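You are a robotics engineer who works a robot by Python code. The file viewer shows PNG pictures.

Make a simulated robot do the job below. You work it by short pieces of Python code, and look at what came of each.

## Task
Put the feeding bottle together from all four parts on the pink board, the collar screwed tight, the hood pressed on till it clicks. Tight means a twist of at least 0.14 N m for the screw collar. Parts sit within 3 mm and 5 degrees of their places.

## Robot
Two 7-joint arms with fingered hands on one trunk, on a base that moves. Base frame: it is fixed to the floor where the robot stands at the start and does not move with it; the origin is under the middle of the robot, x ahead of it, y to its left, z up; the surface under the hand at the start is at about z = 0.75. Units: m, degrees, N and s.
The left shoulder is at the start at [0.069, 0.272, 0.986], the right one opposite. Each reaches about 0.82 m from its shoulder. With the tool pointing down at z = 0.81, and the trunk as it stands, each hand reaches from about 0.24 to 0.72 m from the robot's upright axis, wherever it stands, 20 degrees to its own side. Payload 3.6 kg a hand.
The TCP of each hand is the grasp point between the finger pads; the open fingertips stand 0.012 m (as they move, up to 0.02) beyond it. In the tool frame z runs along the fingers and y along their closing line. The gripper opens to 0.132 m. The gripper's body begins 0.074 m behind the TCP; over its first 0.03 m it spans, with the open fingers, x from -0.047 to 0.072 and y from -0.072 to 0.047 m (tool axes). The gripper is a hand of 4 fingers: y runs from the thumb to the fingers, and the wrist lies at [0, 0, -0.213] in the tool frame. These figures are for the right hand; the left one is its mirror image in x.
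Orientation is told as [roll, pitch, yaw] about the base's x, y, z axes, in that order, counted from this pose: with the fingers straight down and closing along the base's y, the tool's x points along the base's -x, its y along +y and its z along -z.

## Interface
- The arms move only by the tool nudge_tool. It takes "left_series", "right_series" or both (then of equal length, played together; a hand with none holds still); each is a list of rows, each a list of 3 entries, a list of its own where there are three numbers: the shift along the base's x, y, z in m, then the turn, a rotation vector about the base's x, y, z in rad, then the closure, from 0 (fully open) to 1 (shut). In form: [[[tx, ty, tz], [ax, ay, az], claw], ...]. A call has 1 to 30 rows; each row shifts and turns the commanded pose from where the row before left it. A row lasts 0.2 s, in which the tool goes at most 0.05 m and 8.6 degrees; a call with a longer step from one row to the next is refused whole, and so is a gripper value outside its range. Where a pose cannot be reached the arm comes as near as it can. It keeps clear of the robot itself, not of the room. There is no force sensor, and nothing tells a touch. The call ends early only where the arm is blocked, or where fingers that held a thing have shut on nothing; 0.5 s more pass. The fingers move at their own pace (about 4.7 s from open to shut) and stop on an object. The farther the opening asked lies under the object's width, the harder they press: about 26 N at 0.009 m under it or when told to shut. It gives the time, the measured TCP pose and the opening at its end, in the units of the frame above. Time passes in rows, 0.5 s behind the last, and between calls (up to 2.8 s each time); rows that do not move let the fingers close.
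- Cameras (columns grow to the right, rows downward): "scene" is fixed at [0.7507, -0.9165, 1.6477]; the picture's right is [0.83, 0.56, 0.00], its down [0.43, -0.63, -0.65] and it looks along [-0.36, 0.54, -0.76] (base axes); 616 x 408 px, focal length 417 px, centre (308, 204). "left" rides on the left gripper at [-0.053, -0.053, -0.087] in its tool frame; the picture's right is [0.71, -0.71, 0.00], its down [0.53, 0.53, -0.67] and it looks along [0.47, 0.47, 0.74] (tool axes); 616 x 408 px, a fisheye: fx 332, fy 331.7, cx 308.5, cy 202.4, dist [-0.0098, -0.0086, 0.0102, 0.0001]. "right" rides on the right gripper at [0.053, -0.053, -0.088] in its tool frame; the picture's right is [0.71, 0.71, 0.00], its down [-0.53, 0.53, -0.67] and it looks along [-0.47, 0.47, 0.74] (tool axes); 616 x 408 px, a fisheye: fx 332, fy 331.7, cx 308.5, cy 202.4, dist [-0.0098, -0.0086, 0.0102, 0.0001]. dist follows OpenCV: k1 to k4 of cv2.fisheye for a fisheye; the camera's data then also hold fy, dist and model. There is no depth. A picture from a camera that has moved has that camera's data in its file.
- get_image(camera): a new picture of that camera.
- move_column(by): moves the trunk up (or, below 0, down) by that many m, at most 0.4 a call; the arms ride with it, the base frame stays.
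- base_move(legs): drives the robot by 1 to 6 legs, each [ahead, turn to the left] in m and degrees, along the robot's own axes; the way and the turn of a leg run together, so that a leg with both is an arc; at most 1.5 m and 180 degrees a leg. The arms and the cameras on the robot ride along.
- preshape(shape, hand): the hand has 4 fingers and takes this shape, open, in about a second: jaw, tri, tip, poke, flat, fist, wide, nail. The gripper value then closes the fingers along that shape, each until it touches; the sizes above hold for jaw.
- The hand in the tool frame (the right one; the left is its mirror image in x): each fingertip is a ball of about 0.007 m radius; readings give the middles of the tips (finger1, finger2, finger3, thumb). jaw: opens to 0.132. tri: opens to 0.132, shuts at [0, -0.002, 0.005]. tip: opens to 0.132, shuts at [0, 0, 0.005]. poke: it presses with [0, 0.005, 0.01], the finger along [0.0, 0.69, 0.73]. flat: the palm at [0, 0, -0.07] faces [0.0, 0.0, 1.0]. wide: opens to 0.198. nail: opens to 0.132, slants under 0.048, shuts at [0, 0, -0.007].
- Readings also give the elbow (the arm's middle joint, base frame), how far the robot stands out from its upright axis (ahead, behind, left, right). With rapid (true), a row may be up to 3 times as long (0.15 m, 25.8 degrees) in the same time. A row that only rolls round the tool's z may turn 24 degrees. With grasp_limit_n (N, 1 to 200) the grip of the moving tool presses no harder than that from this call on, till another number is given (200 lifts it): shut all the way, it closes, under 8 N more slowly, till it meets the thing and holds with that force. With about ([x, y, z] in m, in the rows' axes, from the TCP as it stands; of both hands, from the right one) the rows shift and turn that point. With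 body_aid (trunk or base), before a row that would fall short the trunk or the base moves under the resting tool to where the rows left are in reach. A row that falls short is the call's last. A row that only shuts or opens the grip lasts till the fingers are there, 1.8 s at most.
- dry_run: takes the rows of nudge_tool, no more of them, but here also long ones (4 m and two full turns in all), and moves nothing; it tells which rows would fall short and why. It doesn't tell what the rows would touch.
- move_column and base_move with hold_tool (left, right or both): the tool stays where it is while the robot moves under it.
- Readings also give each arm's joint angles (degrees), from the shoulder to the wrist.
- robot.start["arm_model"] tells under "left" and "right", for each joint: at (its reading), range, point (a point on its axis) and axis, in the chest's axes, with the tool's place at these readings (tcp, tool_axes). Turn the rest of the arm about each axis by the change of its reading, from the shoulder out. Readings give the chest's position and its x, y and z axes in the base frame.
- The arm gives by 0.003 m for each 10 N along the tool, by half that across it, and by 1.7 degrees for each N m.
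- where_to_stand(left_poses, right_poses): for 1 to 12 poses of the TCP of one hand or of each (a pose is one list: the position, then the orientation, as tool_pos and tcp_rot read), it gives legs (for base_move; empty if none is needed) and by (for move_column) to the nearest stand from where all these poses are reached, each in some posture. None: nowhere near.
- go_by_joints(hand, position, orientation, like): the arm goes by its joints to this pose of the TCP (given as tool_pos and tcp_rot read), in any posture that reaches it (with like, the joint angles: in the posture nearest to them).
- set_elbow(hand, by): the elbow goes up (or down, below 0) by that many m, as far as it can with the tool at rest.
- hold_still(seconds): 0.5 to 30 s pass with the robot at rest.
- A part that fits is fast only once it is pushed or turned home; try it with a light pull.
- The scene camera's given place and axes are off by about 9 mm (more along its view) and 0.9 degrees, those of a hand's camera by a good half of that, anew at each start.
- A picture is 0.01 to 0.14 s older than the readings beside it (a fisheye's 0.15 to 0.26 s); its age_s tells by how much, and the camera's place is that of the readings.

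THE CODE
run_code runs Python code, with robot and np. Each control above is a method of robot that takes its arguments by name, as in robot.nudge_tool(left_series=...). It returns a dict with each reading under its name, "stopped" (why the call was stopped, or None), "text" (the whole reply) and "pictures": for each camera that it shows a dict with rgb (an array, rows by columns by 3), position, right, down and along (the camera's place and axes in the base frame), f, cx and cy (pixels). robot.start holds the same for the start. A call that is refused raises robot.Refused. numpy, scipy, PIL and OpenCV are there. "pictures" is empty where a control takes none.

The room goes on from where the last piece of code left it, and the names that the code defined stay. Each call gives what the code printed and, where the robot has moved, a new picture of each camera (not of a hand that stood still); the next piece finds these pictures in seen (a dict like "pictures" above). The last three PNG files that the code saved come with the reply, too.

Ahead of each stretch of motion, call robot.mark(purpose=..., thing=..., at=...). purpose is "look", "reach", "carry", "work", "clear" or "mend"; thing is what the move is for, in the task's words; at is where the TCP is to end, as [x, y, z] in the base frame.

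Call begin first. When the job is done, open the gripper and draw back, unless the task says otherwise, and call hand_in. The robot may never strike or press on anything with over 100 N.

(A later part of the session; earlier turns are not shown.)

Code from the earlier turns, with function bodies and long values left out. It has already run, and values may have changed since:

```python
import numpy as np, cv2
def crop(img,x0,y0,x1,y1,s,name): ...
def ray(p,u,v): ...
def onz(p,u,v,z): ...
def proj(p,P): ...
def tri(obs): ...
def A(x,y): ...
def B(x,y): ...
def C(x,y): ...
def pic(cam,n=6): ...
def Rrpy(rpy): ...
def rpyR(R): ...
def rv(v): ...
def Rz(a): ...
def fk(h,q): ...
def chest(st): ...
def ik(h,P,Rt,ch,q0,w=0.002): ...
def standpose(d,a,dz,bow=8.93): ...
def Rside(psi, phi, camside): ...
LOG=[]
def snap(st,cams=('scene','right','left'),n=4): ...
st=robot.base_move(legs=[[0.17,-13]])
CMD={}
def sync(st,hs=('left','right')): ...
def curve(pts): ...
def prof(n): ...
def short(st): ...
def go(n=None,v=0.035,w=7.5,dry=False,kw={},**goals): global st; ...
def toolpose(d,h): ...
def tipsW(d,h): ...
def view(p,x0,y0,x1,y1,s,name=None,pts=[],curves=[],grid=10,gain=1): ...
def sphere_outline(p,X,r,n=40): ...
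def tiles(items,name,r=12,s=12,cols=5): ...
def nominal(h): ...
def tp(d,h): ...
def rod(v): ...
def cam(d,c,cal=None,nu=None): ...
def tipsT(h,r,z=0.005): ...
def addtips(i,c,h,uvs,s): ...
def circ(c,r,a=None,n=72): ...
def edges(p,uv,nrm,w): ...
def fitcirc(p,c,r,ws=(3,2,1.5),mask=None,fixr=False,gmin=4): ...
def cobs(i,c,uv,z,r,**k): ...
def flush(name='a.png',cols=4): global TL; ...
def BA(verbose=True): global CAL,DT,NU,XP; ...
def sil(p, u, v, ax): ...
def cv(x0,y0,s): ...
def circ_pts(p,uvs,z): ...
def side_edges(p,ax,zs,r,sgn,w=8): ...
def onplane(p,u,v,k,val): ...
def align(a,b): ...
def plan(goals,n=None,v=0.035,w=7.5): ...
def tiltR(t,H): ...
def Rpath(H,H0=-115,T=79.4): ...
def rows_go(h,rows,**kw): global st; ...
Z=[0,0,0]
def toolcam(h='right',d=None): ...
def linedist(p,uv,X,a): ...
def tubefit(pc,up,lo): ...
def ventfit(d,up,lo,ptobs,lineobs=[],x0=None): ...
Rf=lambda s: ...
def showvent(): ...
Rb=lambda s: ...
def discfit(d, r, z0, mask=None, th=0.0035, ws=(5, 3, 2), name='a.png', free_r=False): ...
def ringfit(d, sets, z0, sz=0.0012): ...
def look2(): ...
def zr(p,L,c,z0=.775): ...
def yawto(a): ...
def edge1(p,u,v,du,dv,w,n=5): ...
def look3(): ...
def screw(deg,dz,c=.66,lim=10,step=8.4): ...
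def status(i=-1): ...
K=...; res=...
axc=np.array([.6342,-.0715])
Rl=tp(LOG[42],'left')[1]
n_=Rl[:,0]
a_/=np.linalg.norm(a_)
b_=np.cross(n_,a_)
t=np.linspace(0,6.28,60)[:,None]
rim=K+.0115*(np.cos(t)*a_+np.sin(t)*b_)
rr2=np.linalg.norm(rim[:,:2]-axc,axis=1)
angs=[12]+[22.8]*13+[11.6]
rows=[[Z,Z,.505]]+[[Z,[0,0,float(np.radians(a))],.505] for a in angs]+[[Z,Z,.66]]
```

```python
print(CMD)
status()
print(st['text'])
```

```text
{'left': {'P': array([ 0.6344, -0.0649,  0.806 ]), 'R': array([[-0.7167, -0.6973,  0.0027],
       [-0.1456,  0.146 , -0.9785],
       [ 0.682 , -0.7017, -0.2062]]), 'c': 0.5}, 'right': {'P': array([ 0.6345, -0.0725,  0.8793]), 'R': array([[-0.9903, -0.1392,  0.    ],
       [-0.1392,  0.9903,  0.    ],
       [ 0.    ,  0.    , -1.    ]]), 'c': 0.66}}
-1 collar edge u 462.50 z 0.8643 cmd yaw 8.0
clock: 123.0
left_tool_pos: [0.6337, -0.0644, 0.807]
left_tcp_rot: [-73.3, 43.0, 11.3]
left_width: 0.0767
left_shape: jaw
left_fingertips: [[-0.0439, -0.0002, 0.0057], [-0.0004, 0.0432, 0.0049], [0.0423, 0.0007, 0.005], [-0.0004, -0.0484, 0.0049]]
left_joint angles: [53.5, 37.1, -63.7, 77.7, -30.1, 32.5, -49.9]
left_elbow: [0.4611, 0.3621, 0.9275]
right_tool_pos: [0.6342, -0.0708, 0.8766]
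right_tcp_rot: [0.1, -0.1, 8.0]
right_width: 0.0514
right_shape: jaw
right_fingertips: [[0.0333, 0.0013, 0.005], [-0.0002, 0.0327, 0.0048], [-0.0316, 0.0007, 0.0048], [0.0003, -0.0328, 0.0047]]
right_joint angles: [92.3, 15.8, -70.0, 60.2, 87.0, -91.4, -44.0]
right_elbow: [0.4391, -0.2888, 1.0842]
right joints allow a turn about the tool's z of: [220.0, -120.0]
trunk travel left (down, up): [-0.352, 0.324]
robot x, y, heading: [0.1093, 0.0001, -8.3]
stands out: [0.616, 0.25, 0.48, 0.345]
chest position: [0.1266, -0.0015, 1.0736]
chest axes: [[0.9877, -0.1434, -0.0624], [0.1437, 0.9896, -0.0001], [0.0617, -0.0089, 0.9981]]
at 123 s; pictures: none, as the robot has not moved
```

```python
robot.mark(purpose="work",thing="screw collar",at=[0.6345,-0.0725,0.8785])
screw(100,-.0008,lim=12);snap(st);look3()
for k in range(38,len(LOG)): print(k,tp(LOG[k],'right')[0],LOG[k]['st']['right_tcp_rot'],LOG[k]['st']['left_tcp_rot'],LOG[k]['st']['right_fingertips'])
```

```text
stopped None clock 125.9
left [0.6325, -0.0654, 0.808] [-73.4, 43.0, 11.4] w 0.0767 cmd [ 0.6344 -0.0649  0.806 ] 
  q [53.4, 37.1, -63.7, 77.9, -30.2, 32.3, -49.9] elb [0.4611, 0.3621, 0.9275] 
  tips [[-0.0439, -0.0002, 0.0057], [-0.0004, 0.0432, 0.0049], [0.0423, 0.0007, 0.005], [-0.0004, -0.0484, 0.0049]]
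right [0.633, -0.0708, 0.8773] [0.2, -0.2, -91.9] w 0.0511 cmd [ 0.6345 -0.0725  0.8785] 
  q [90.3, 14.9, -66.3, 60.1, 83.0, -93.9, 55.6] elb [0.4385, -0.2859, 1.0758] 
  tips [[0.0333, 0.0013, 0.005], [-0.0002, 0.0327, 0.0048], [-0.0316, 0.0007, 0.0048], [0.0003, -0.0328, 0.0047]]
-1 collar edge u 460.66 z 0.8634 cmd yaw -92.0
38 [ 0.633  -0.0717  0.8872] [0.0, 0.0, 89.7] [-73.7, 43.1, 11.1] [[0.0332, 0.0002, 0.0049], [0.0, 0.0331, 0.0043], [-0.0323, 0.0, 0.0054], [0.0003, -0.0328, 0.0047]]
39 [ 0.6345 -0.0716  0.884 ] [-0.1, -0.1, 89.7] [-73.5, 43.1, 11.2] [[0.0319, 0.0, 0.0045], [0.0, 0.0331, 0.0043], [-0.0323, 0.0, 0.0054], [0.0003, -0.0328, 0.0047]]
40 [ 0.6346 -0.0714  0.8829] [0.0, -0.1, 0.0] [-73.5, 43.2, 11.3] [[0.0333, 0.0013, 0.005], [0.0, 0.0331, 0.0043], [-0.0323, 0.0, 0.0054], [0.0003, -0.0328, 0.0047]]
41 [ 0.6336 -0.0715  0.8824] [0.2, 0.1, -100.0] [-73.3, 43.2, 11.2] [[0.0333, 0.0013, 0.005], [0.0, 0.0331, 0.0043], [-0.0323, 0.0, 0.0054], [0.0003, -0.0328, 0.0047]]
42 [ 0.6337 -0.0714  0.8812] [-0.1, 0.3, 160.0] [-73.4, 43.0, 11.4] [[0.0333, 0.0013, 0.005], [0.0, 0.0331, 0.0043], [-0.0323, 0.0, 0.0054], [0.0003, -0.0328, 0.0047]]
43 [ 0.6343 -0.0709  0.8788] [0.2, 0.0, 120.0] [-73.6, 43.2, 11.2] [[0.0333, 0.0013, 0.005], [-0.0002, 0.0327, 0.0048], [-0.0316, 0.0007, 0.0048], [0.0003, -0.0328, 0.0047]]
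44 [ 0.634  -0.0715  0.8769] [0.1, -0.1, 8.0] [-73.3, 43.0, 11.3] [[0.0333, 0.0013, 0.005], [-0.0002, 0.0327, 0.0048], [-0.0316, 0.0007, 0.0048], [0.0003, -0.0328, 0.0047]]
45 [ 0.6327 -0.0707  0.8764] [0.2, -0.2, -91.9] [-73.4, 43.0, 11.4] [[0.0333, 0.0013, 0.005], [-0.0002, 0.0327, 0.0048], [-0.0316, 0.0007, 0.0048], [0.0003, -0.0328, 0.0047]]
at 126 s; pictures: scene, right, a.png, b.png
```

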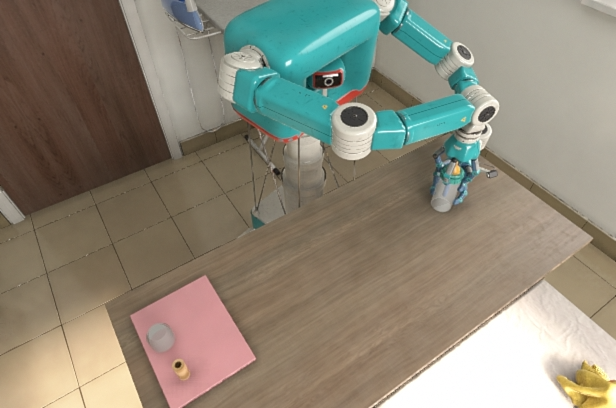

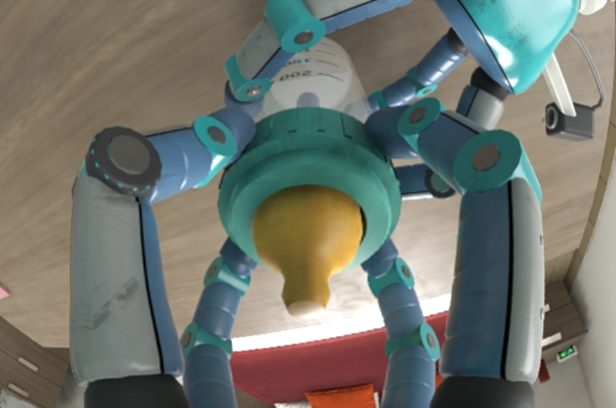

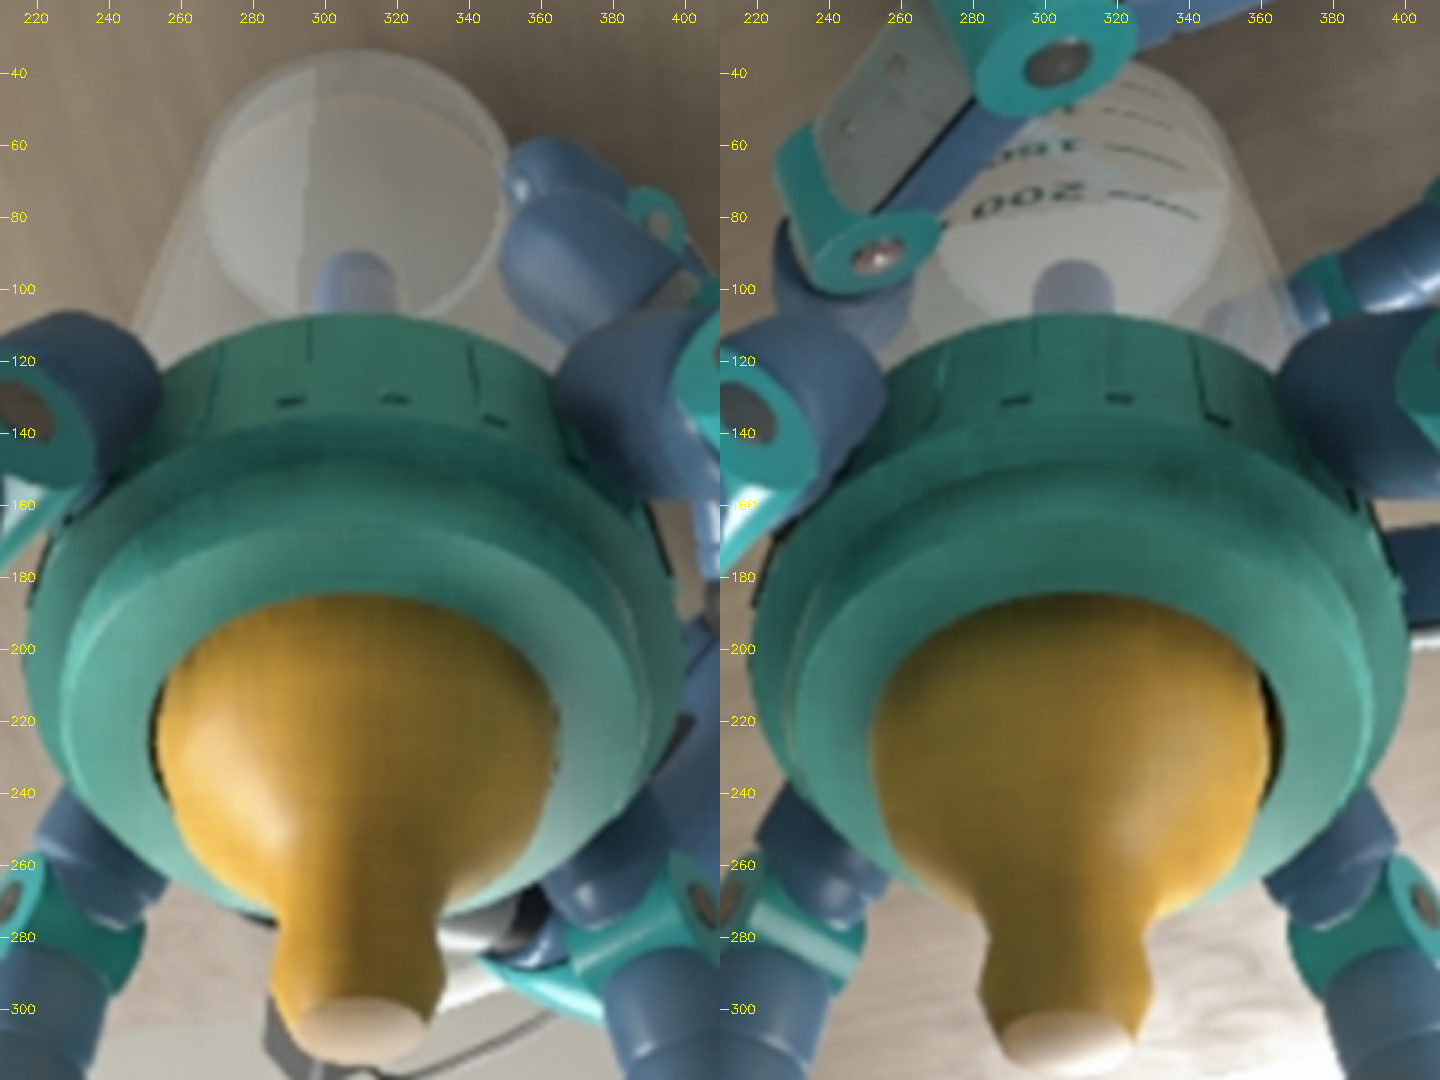

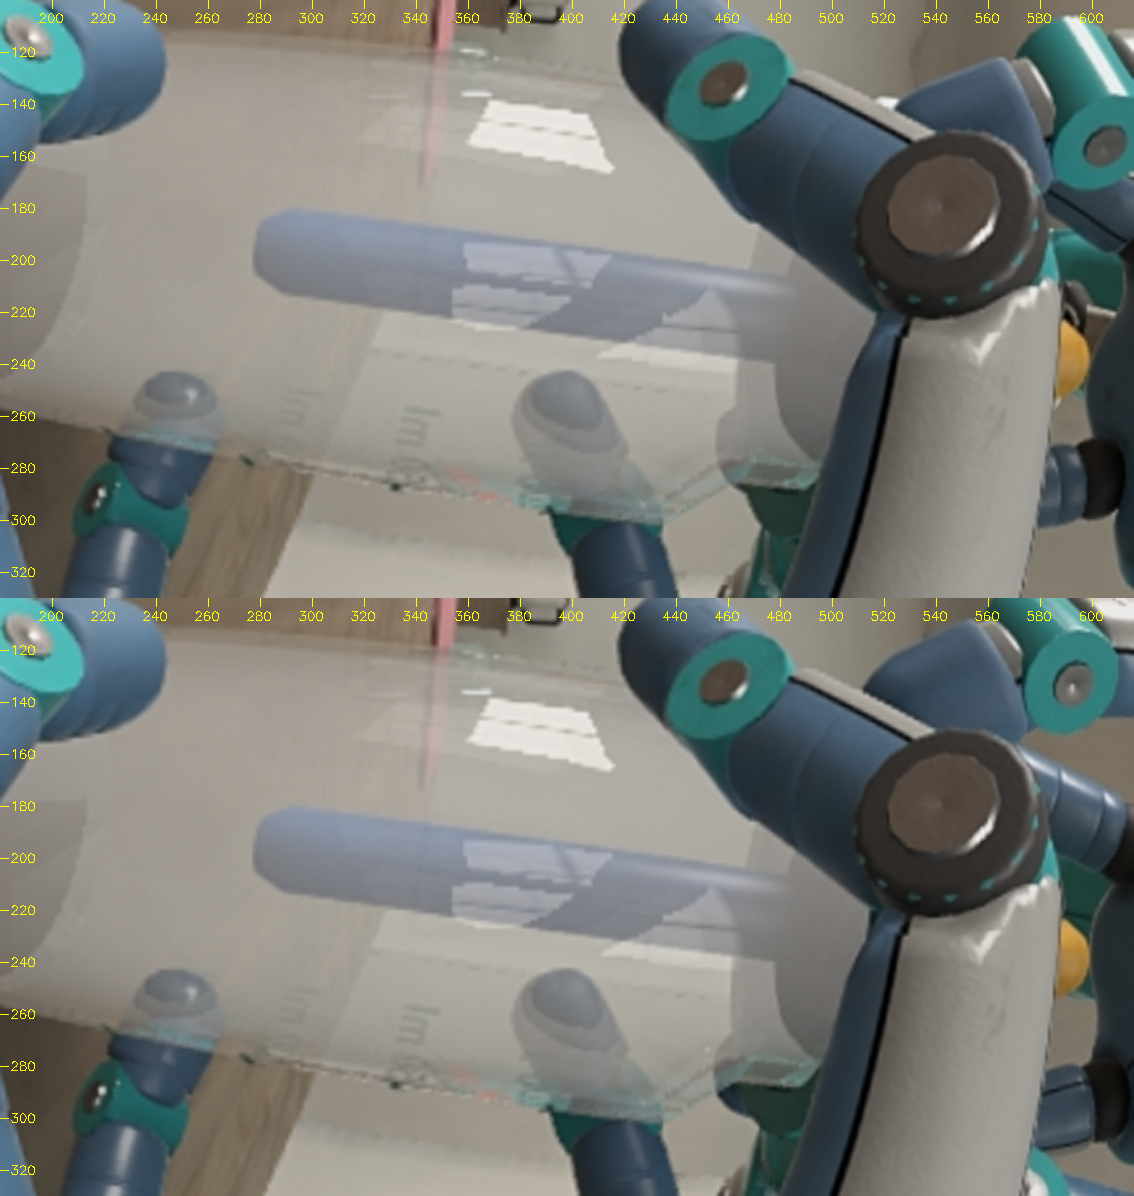

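```python
screw(108,-.0008,lim=12);snap(st);look3()
```

```text
stopped None clock 129.0
left [0.6329, -0.0652, 0.808] [-73.5, 43.0, 11.5] w 0.0767 cmd [ 0.6344 -0.0649  0.806 ] 
  q [53.4, 37.2, -63.8, 77.8, -30.2, 32.3, -49.9] elb [0.458, 0.3607, 0.9299] 
  tips [[-0.0439, -0.0002, 0.0057], [-0.0004, 0.0432, 0.0049], [0.0423, 0.0007, 0.005], [-0.0004, -0.0484, 0.0049]]
right [0.6328, -0.0709, 0.8758] [-0.3, 0.0, 160.2] w 0.0512 cmd [ 0.6345 -0.0725  0.8777] 
  q [89.2, 14.6, -64.4, 60.3, 81.4, -94.7, 163.4] elb [0.4385, -0.2858, 1.0693] 
  tips [[0.0333, 0.0013, 0.005], [-0.0002, 0.0327, 0.0048], [-0.0316, 0.0007, 0.0048], [0.0003, -0.0328, 0.0047]]
-1 collar edge u 458.84 z 0.8626 cmd yaw 160.0
at 129 s; pictures: scene, right, a.png, b.png
```

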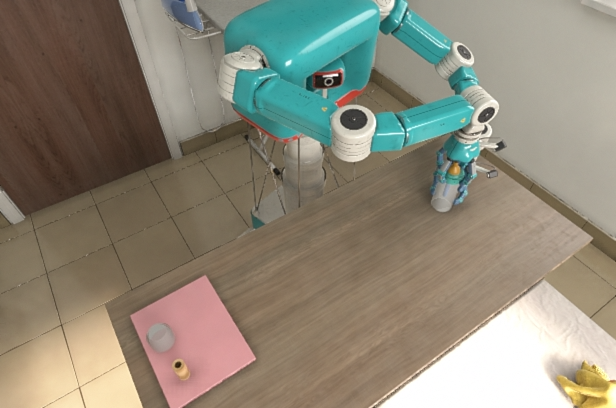

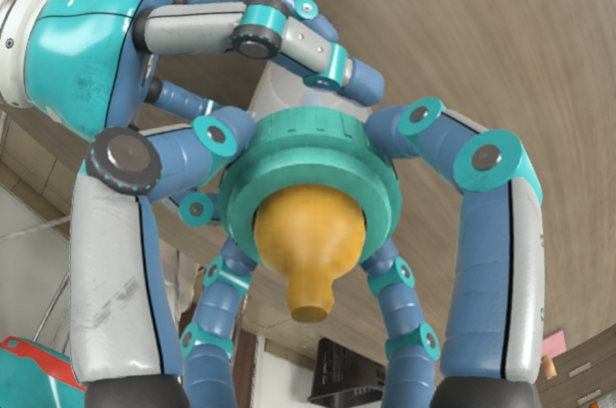

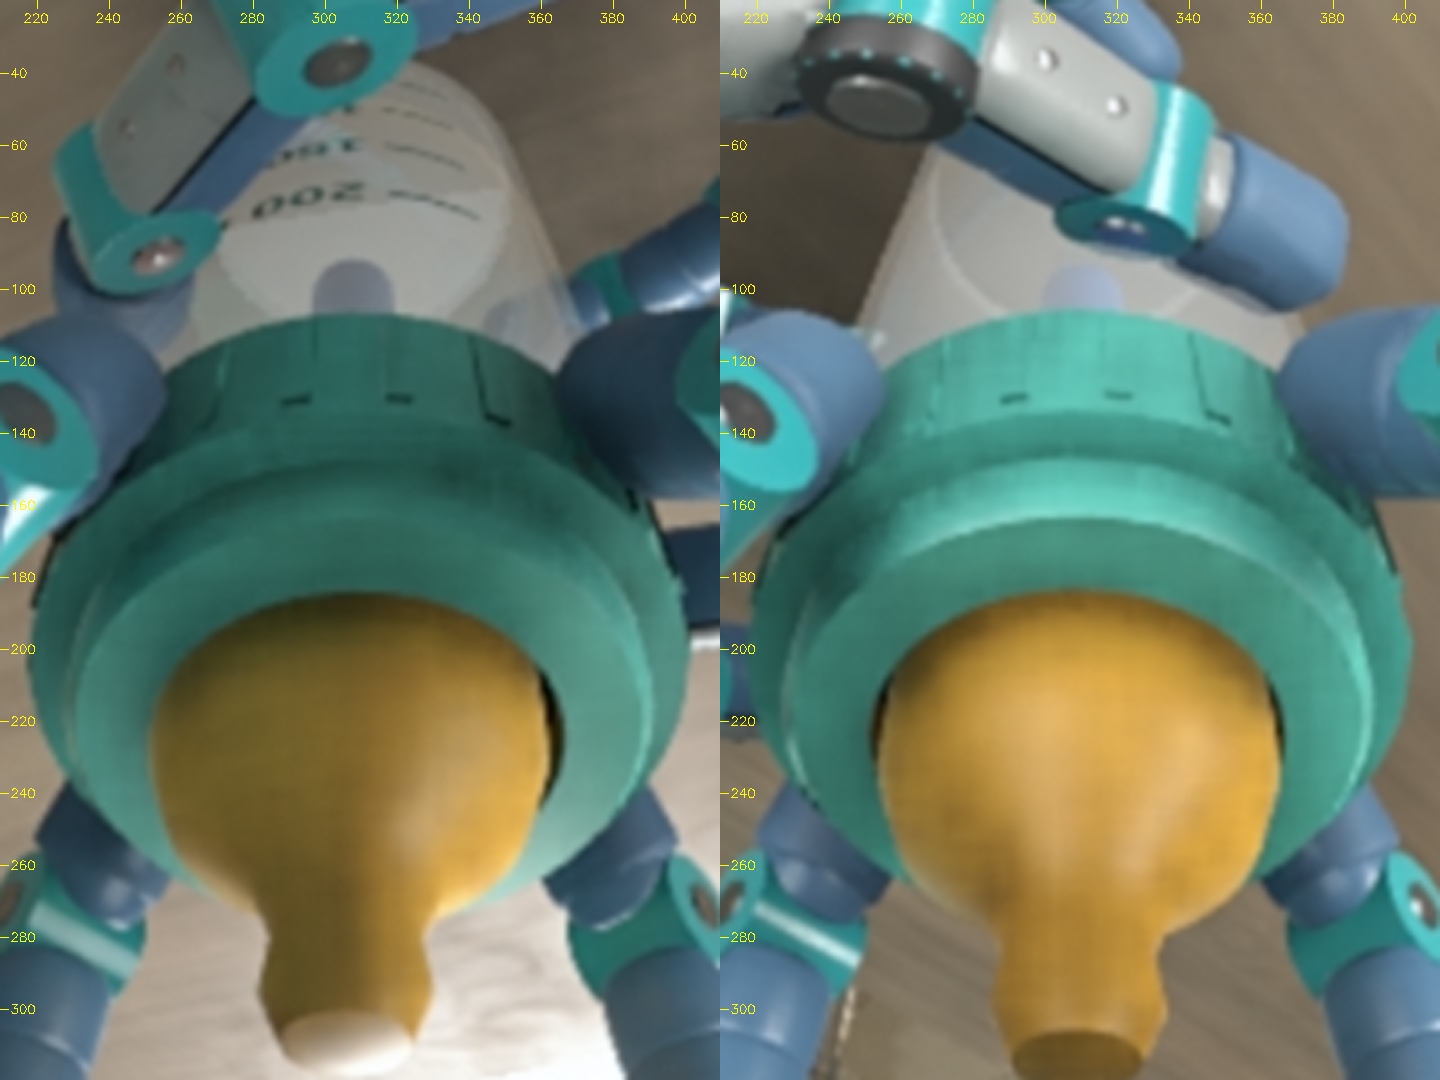

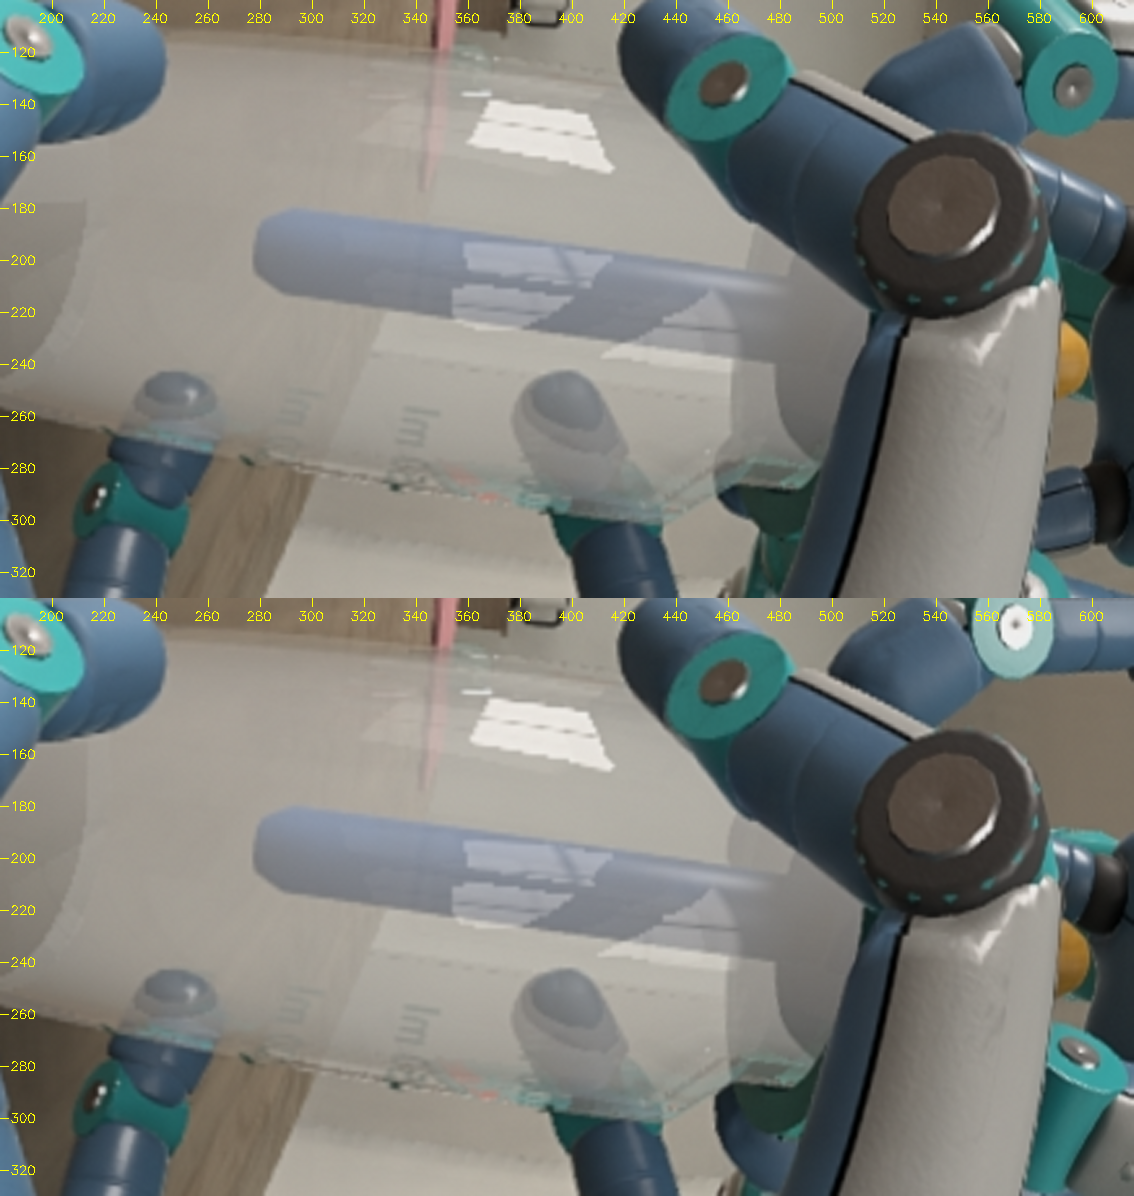

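```python
robot.mark(purpose="work",thing="screw collar",at=[0.6345,-0.0725,0.8785])
a=np.radians(290/13)
rows=[[Z,Z,.505],[[0,0,.0033],Z,.505]]+[[Z,[0,0,a],.505]]*13+[[[0,0,-.0018],Z,.505],[Z,Z,.66],[Z,Z,.66]]
rows_go('right',rows,grasp_limit_n=12);snap(st);look3()
```

```text
stopped None clock 135.0
left [0.6335, -0.0644, 0.8078] [-73.6, 43.0, 11.6] w 0.0765 cmd [ 0.6344 -0.0649  0.806 ] 
  q [53.4, 37.2, -63.7, 77.9, -30.1, 32.3, -49.9] elb [0.4594, 0.3634, 0.9262] 
  tips [[-0.0439, -0.0002, 0.0057], [-0.0004, 0.0432, 0.0049], [0.0423, 0.0007, 0.005], [-0.0004, -0.0484, 0.0049]]
right [0.6338, -0.0701, 0.8762] [0.2, 0.0, 90.0] w 0.053 cmd [ 0.6345 -0.0725  0.8792] 
  q [92.3, 15.5, -70.0, 59.6, 87.1, -91.6, -126.5] elb [0.4394, -0.2858, 1.0851] 
  tips [[0.0318, 0.0002, 0.0051], [-0.0002, 0.0327, 0.0048], [-0.0325, -0.0001, 0.0051], [0.0003, -0.0328, 0.0047]]
-1 collar edge u 459.04 z 0.8626 cmd yaw 90.0
at 135 s; pictures: scene, right, a.png, b.png
```

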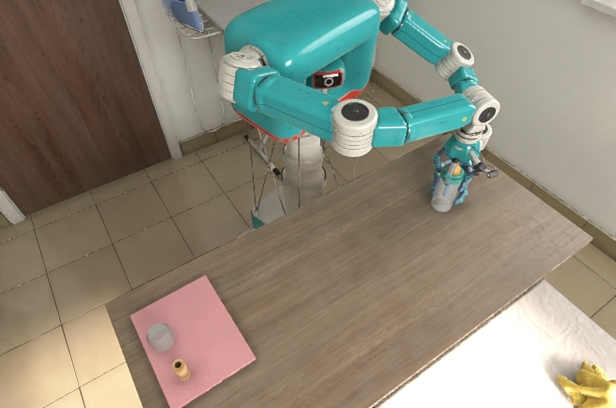

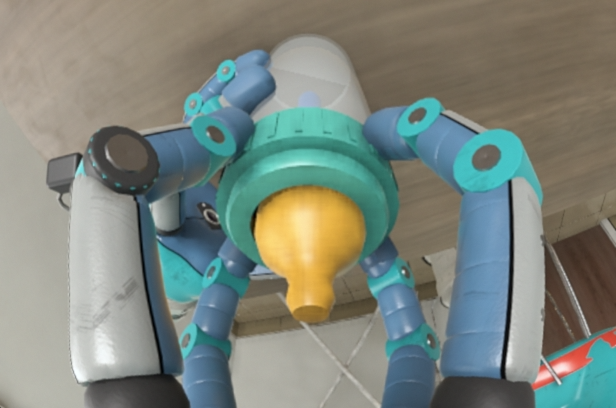

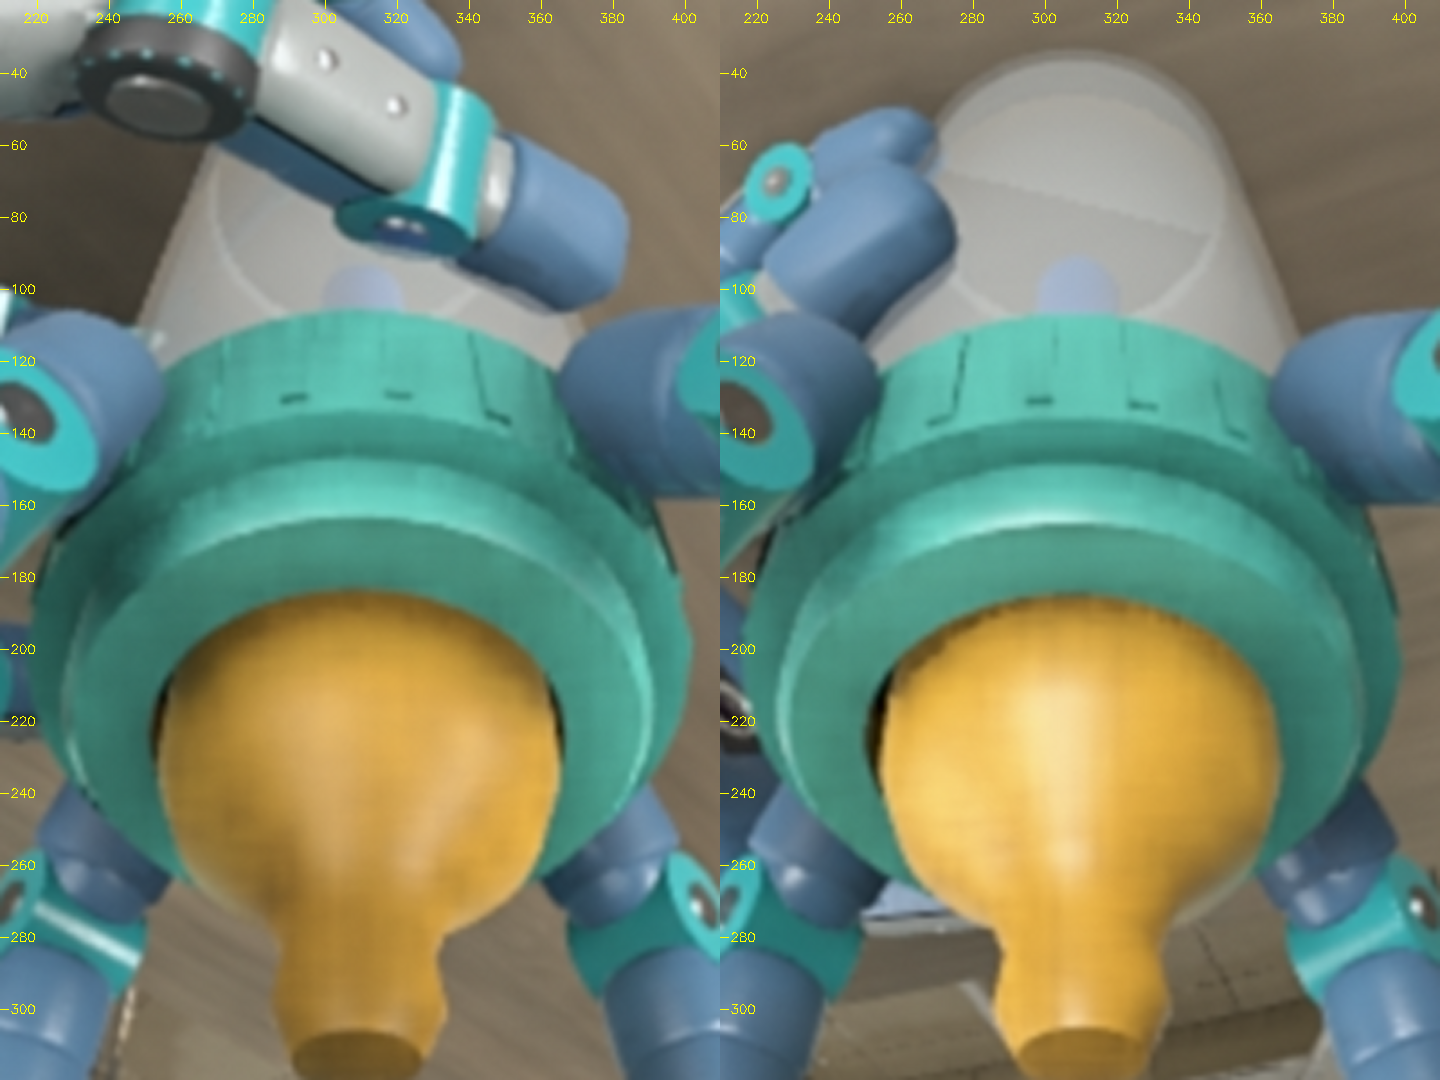

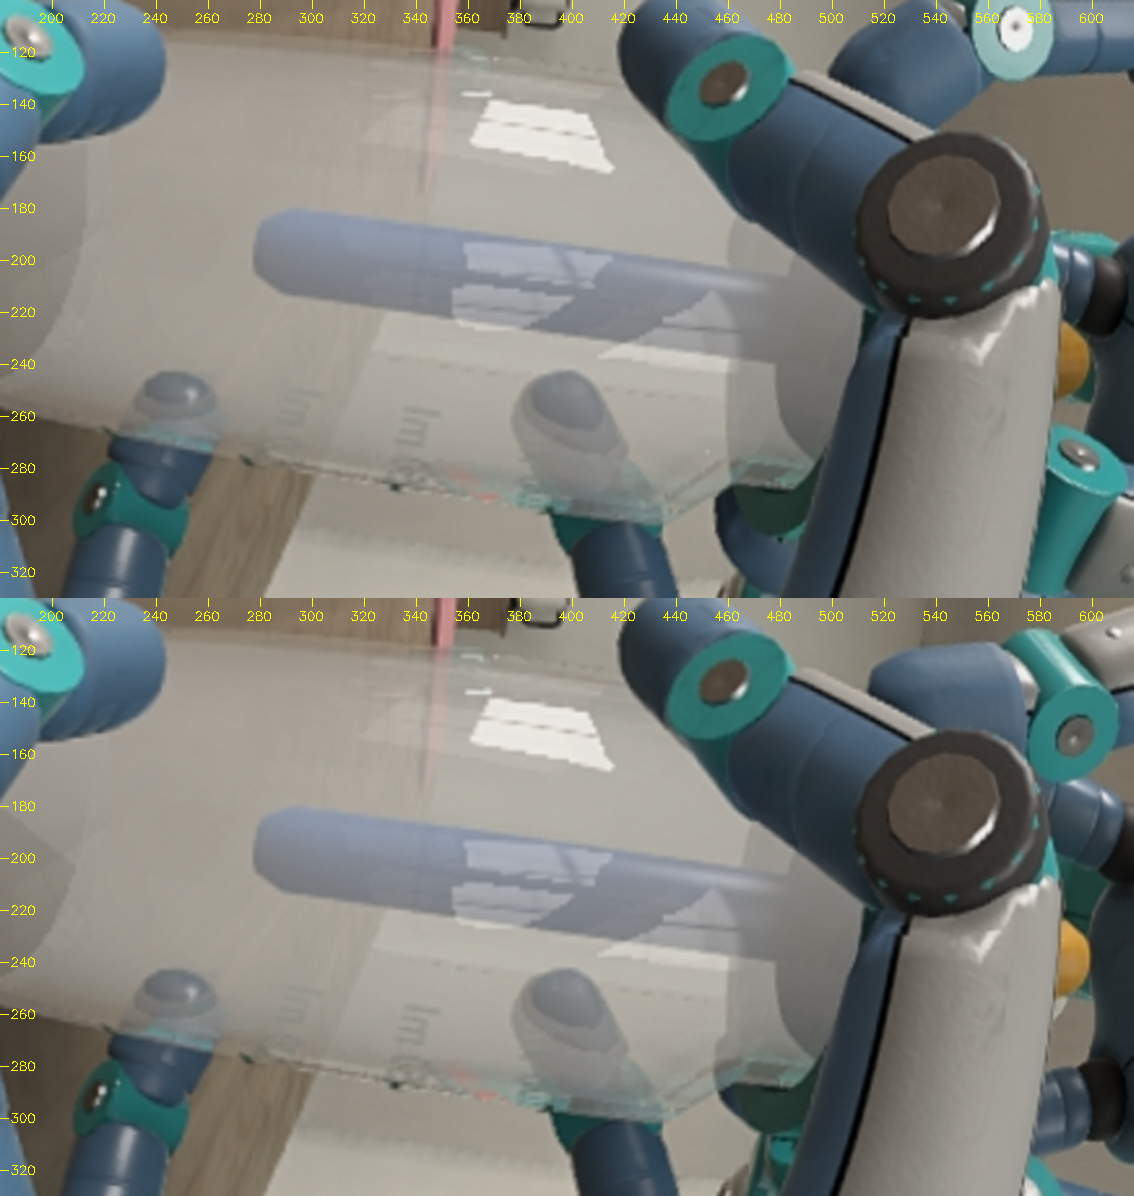

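```python
screw(75,-.0006,lim=12);snap(st);look3()
```

```text
stopped None clock 137.3
left [0.6334, -0.0646, 0.8078] [-73.5, 43.0, 11.5] w 0.0765 cmd [ 0.6344 -0.0649  0.806 ] 
  q [53.5, 37.3, -63.7, 78.0, -30.1, 32.3, -49.7] elb [0.4594, 0.3634, 0.9262] 
  tips [[-0.0439, -0.0002, 0.0057], [-0.0004, 0.0432, 0.0049], [0.0423, 0.0007, 0.005], [-0.0004, -0.0484, 0.0049]]
right [0.6337, -0.0699, 0.8757] [0.2, 0.0, 15.3] w 0.0522 cmd [ 0.6345 -0.0725  0.8786] 
  q [91.5, 15.5, -68.7, 60.1, 85.7, -92.2, -51.6] elb [0.4415, -0.2839, 1.0797] 
  tips [[0.0318, 0.0002, 0.0051], [-0.0002, 0.0327, 0.0048], [-0.0325, -0.0001, 0.0051], [0.0003, -0.0328, 0.0047]]
-1 collar edge u 457.52 z 0.8619 cmd yaw 15.0
at 137 s; pictures: scene, right, a.png, b.png
```

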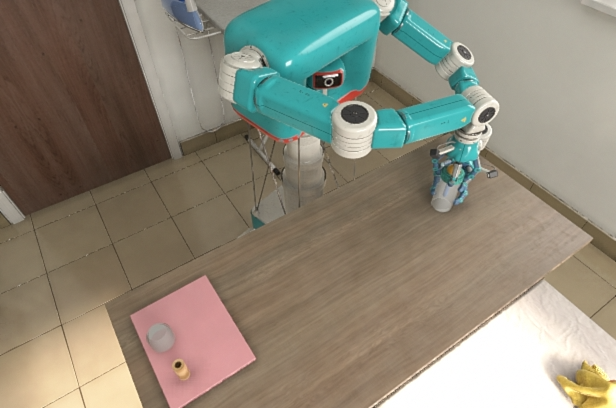

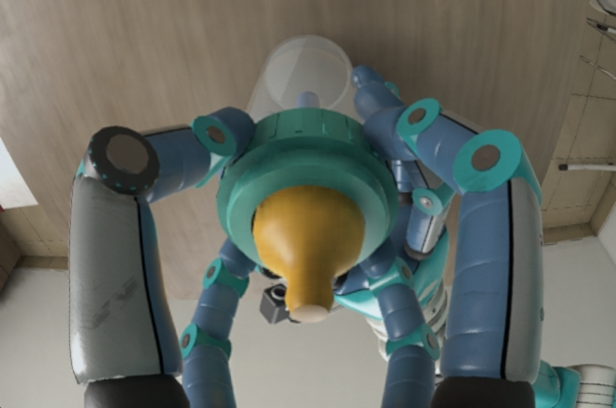

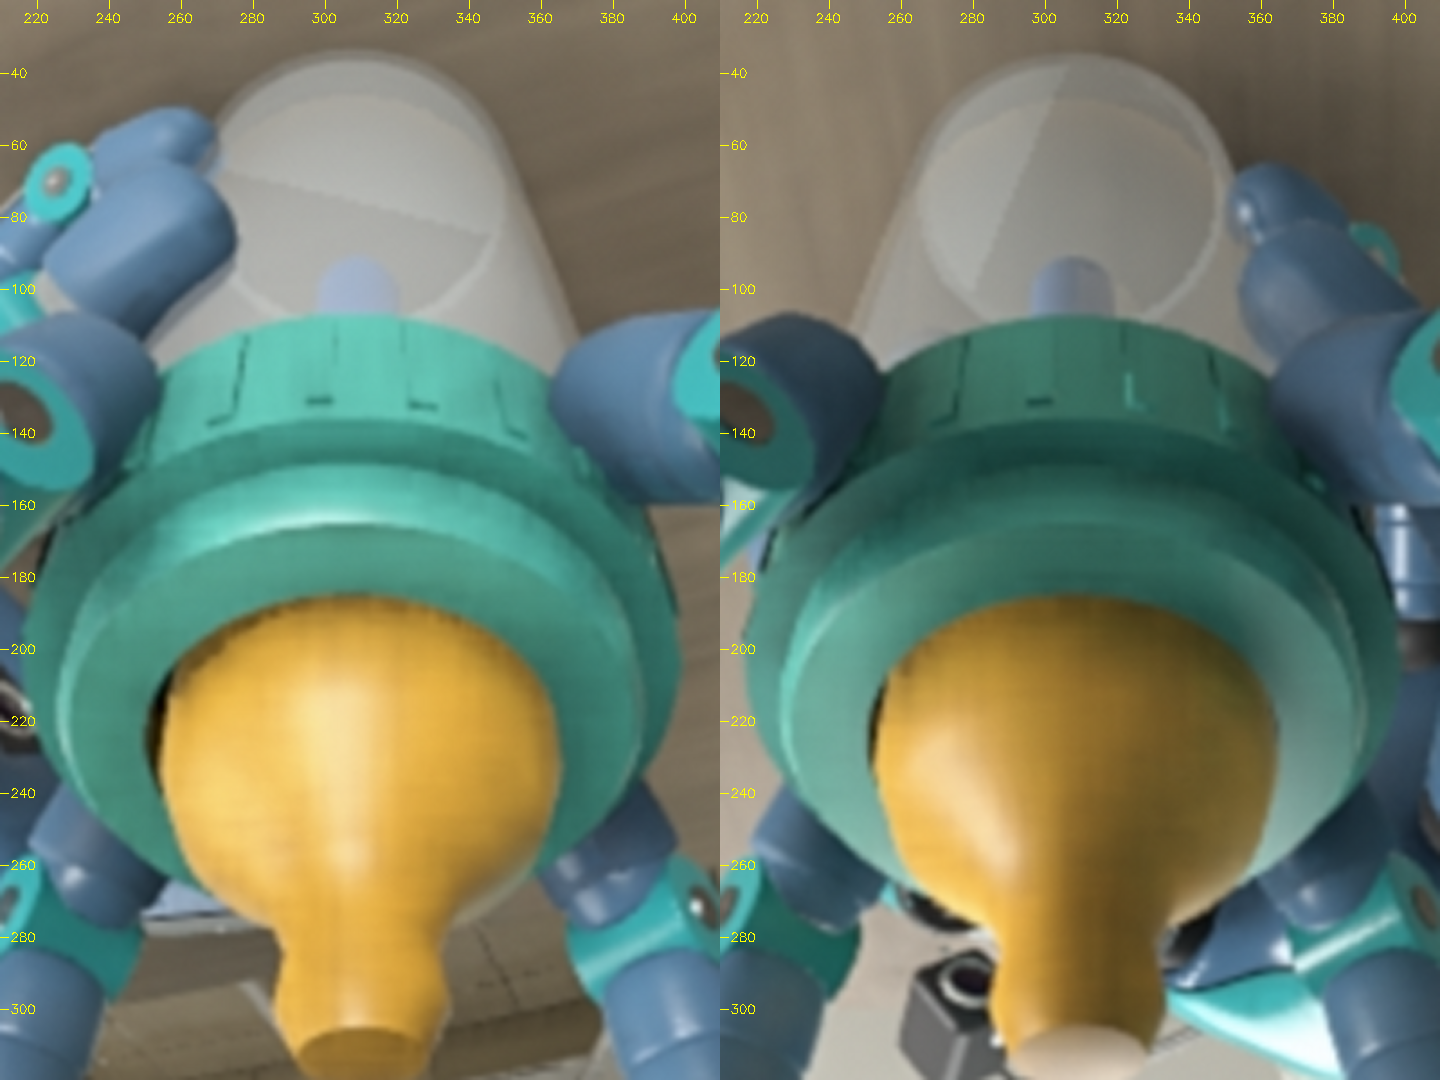

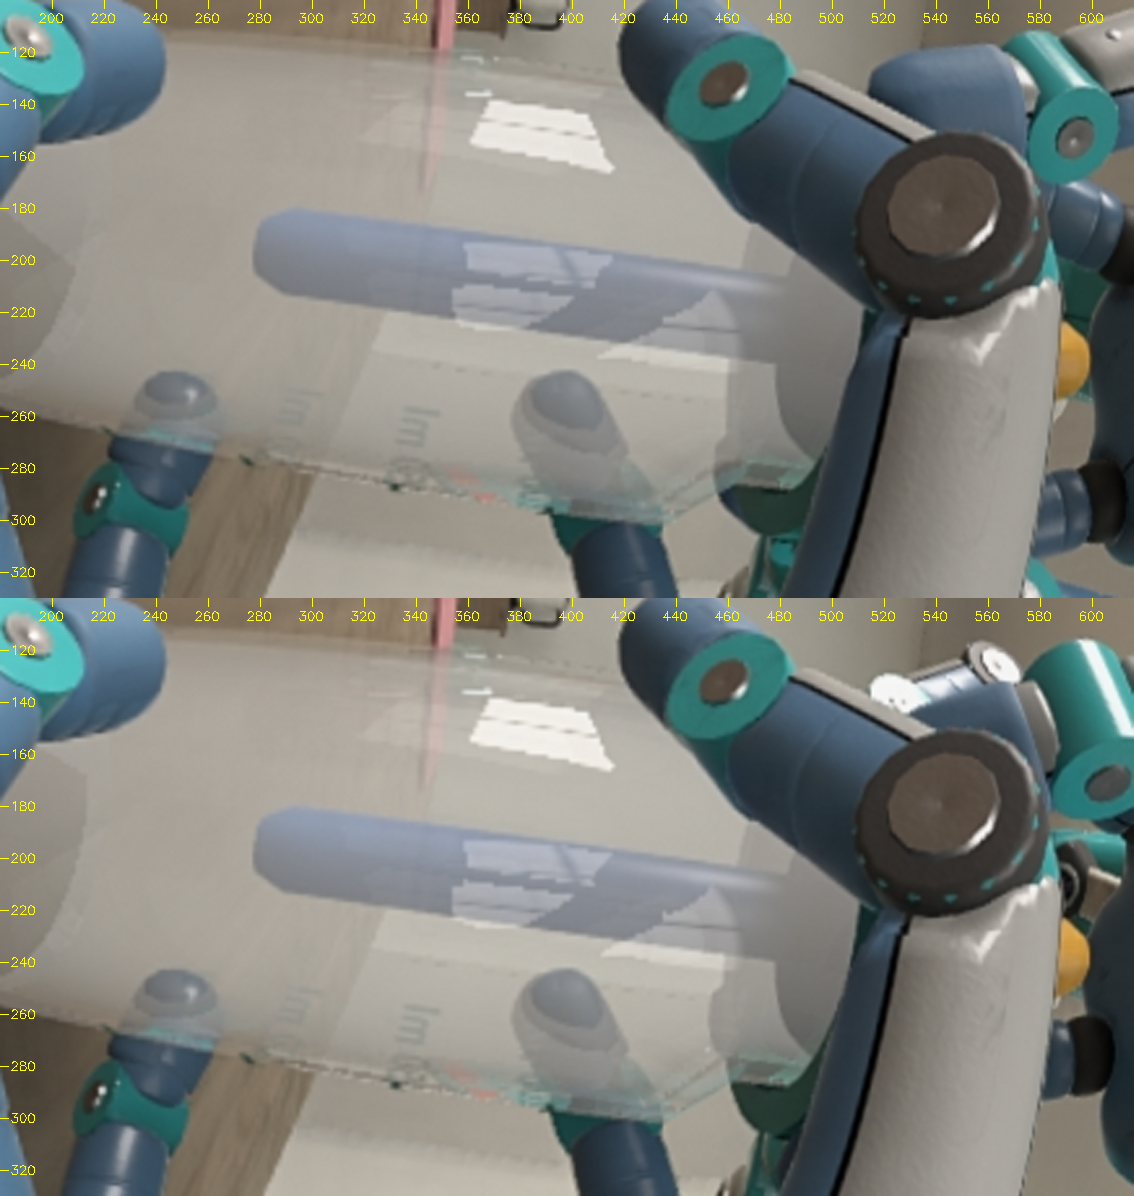

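```python
screw(50,-.0004,lim=12);snap(st);look3()
```

```text
stopped None clock 139.7
left [0.632, -0.0649, 0.8072] [-73.4, 42.8, 9.9] w 0.0773 cmd [ 0.6344 -0.0649  0.806 ] 
  q [53.9, 36.7, -63.7, 76.4, -30.0, 34.8, -50.4] elb [0.4621, 0.3561, 0.9293] 
  tips [[-0.0439, -0.0002, 0.0057], [0.0001, 0.0425, 0.0038], [0.0421, 0.0004, 0.0044], [-0.0004, -0.0484, 0.0049]]
right [0.6334, -0.0698, 0.8753] [0.2, 0.2, -32.9] w 0.0522 cmd [ 0.6345 -0.0725  0.8782] 
  q [91.1, 15.4, -68.1, 60.1, 85.2, -92.5, -3.4] elb [0.4397, -0.2872, 1.0775] 
  tips [[0.0318, 0.0002, 0.0051], [-0.0002, 0.0327, 0.0048], [-0.0325, -0.0001, 0.0051], [0.0003, -0.0328, 0.0047]]
-1 collar edge u 458.06 z 0.8622 cmd yaw -35.0
at 140 s; pictures: scene, right, a.png, b.png
```

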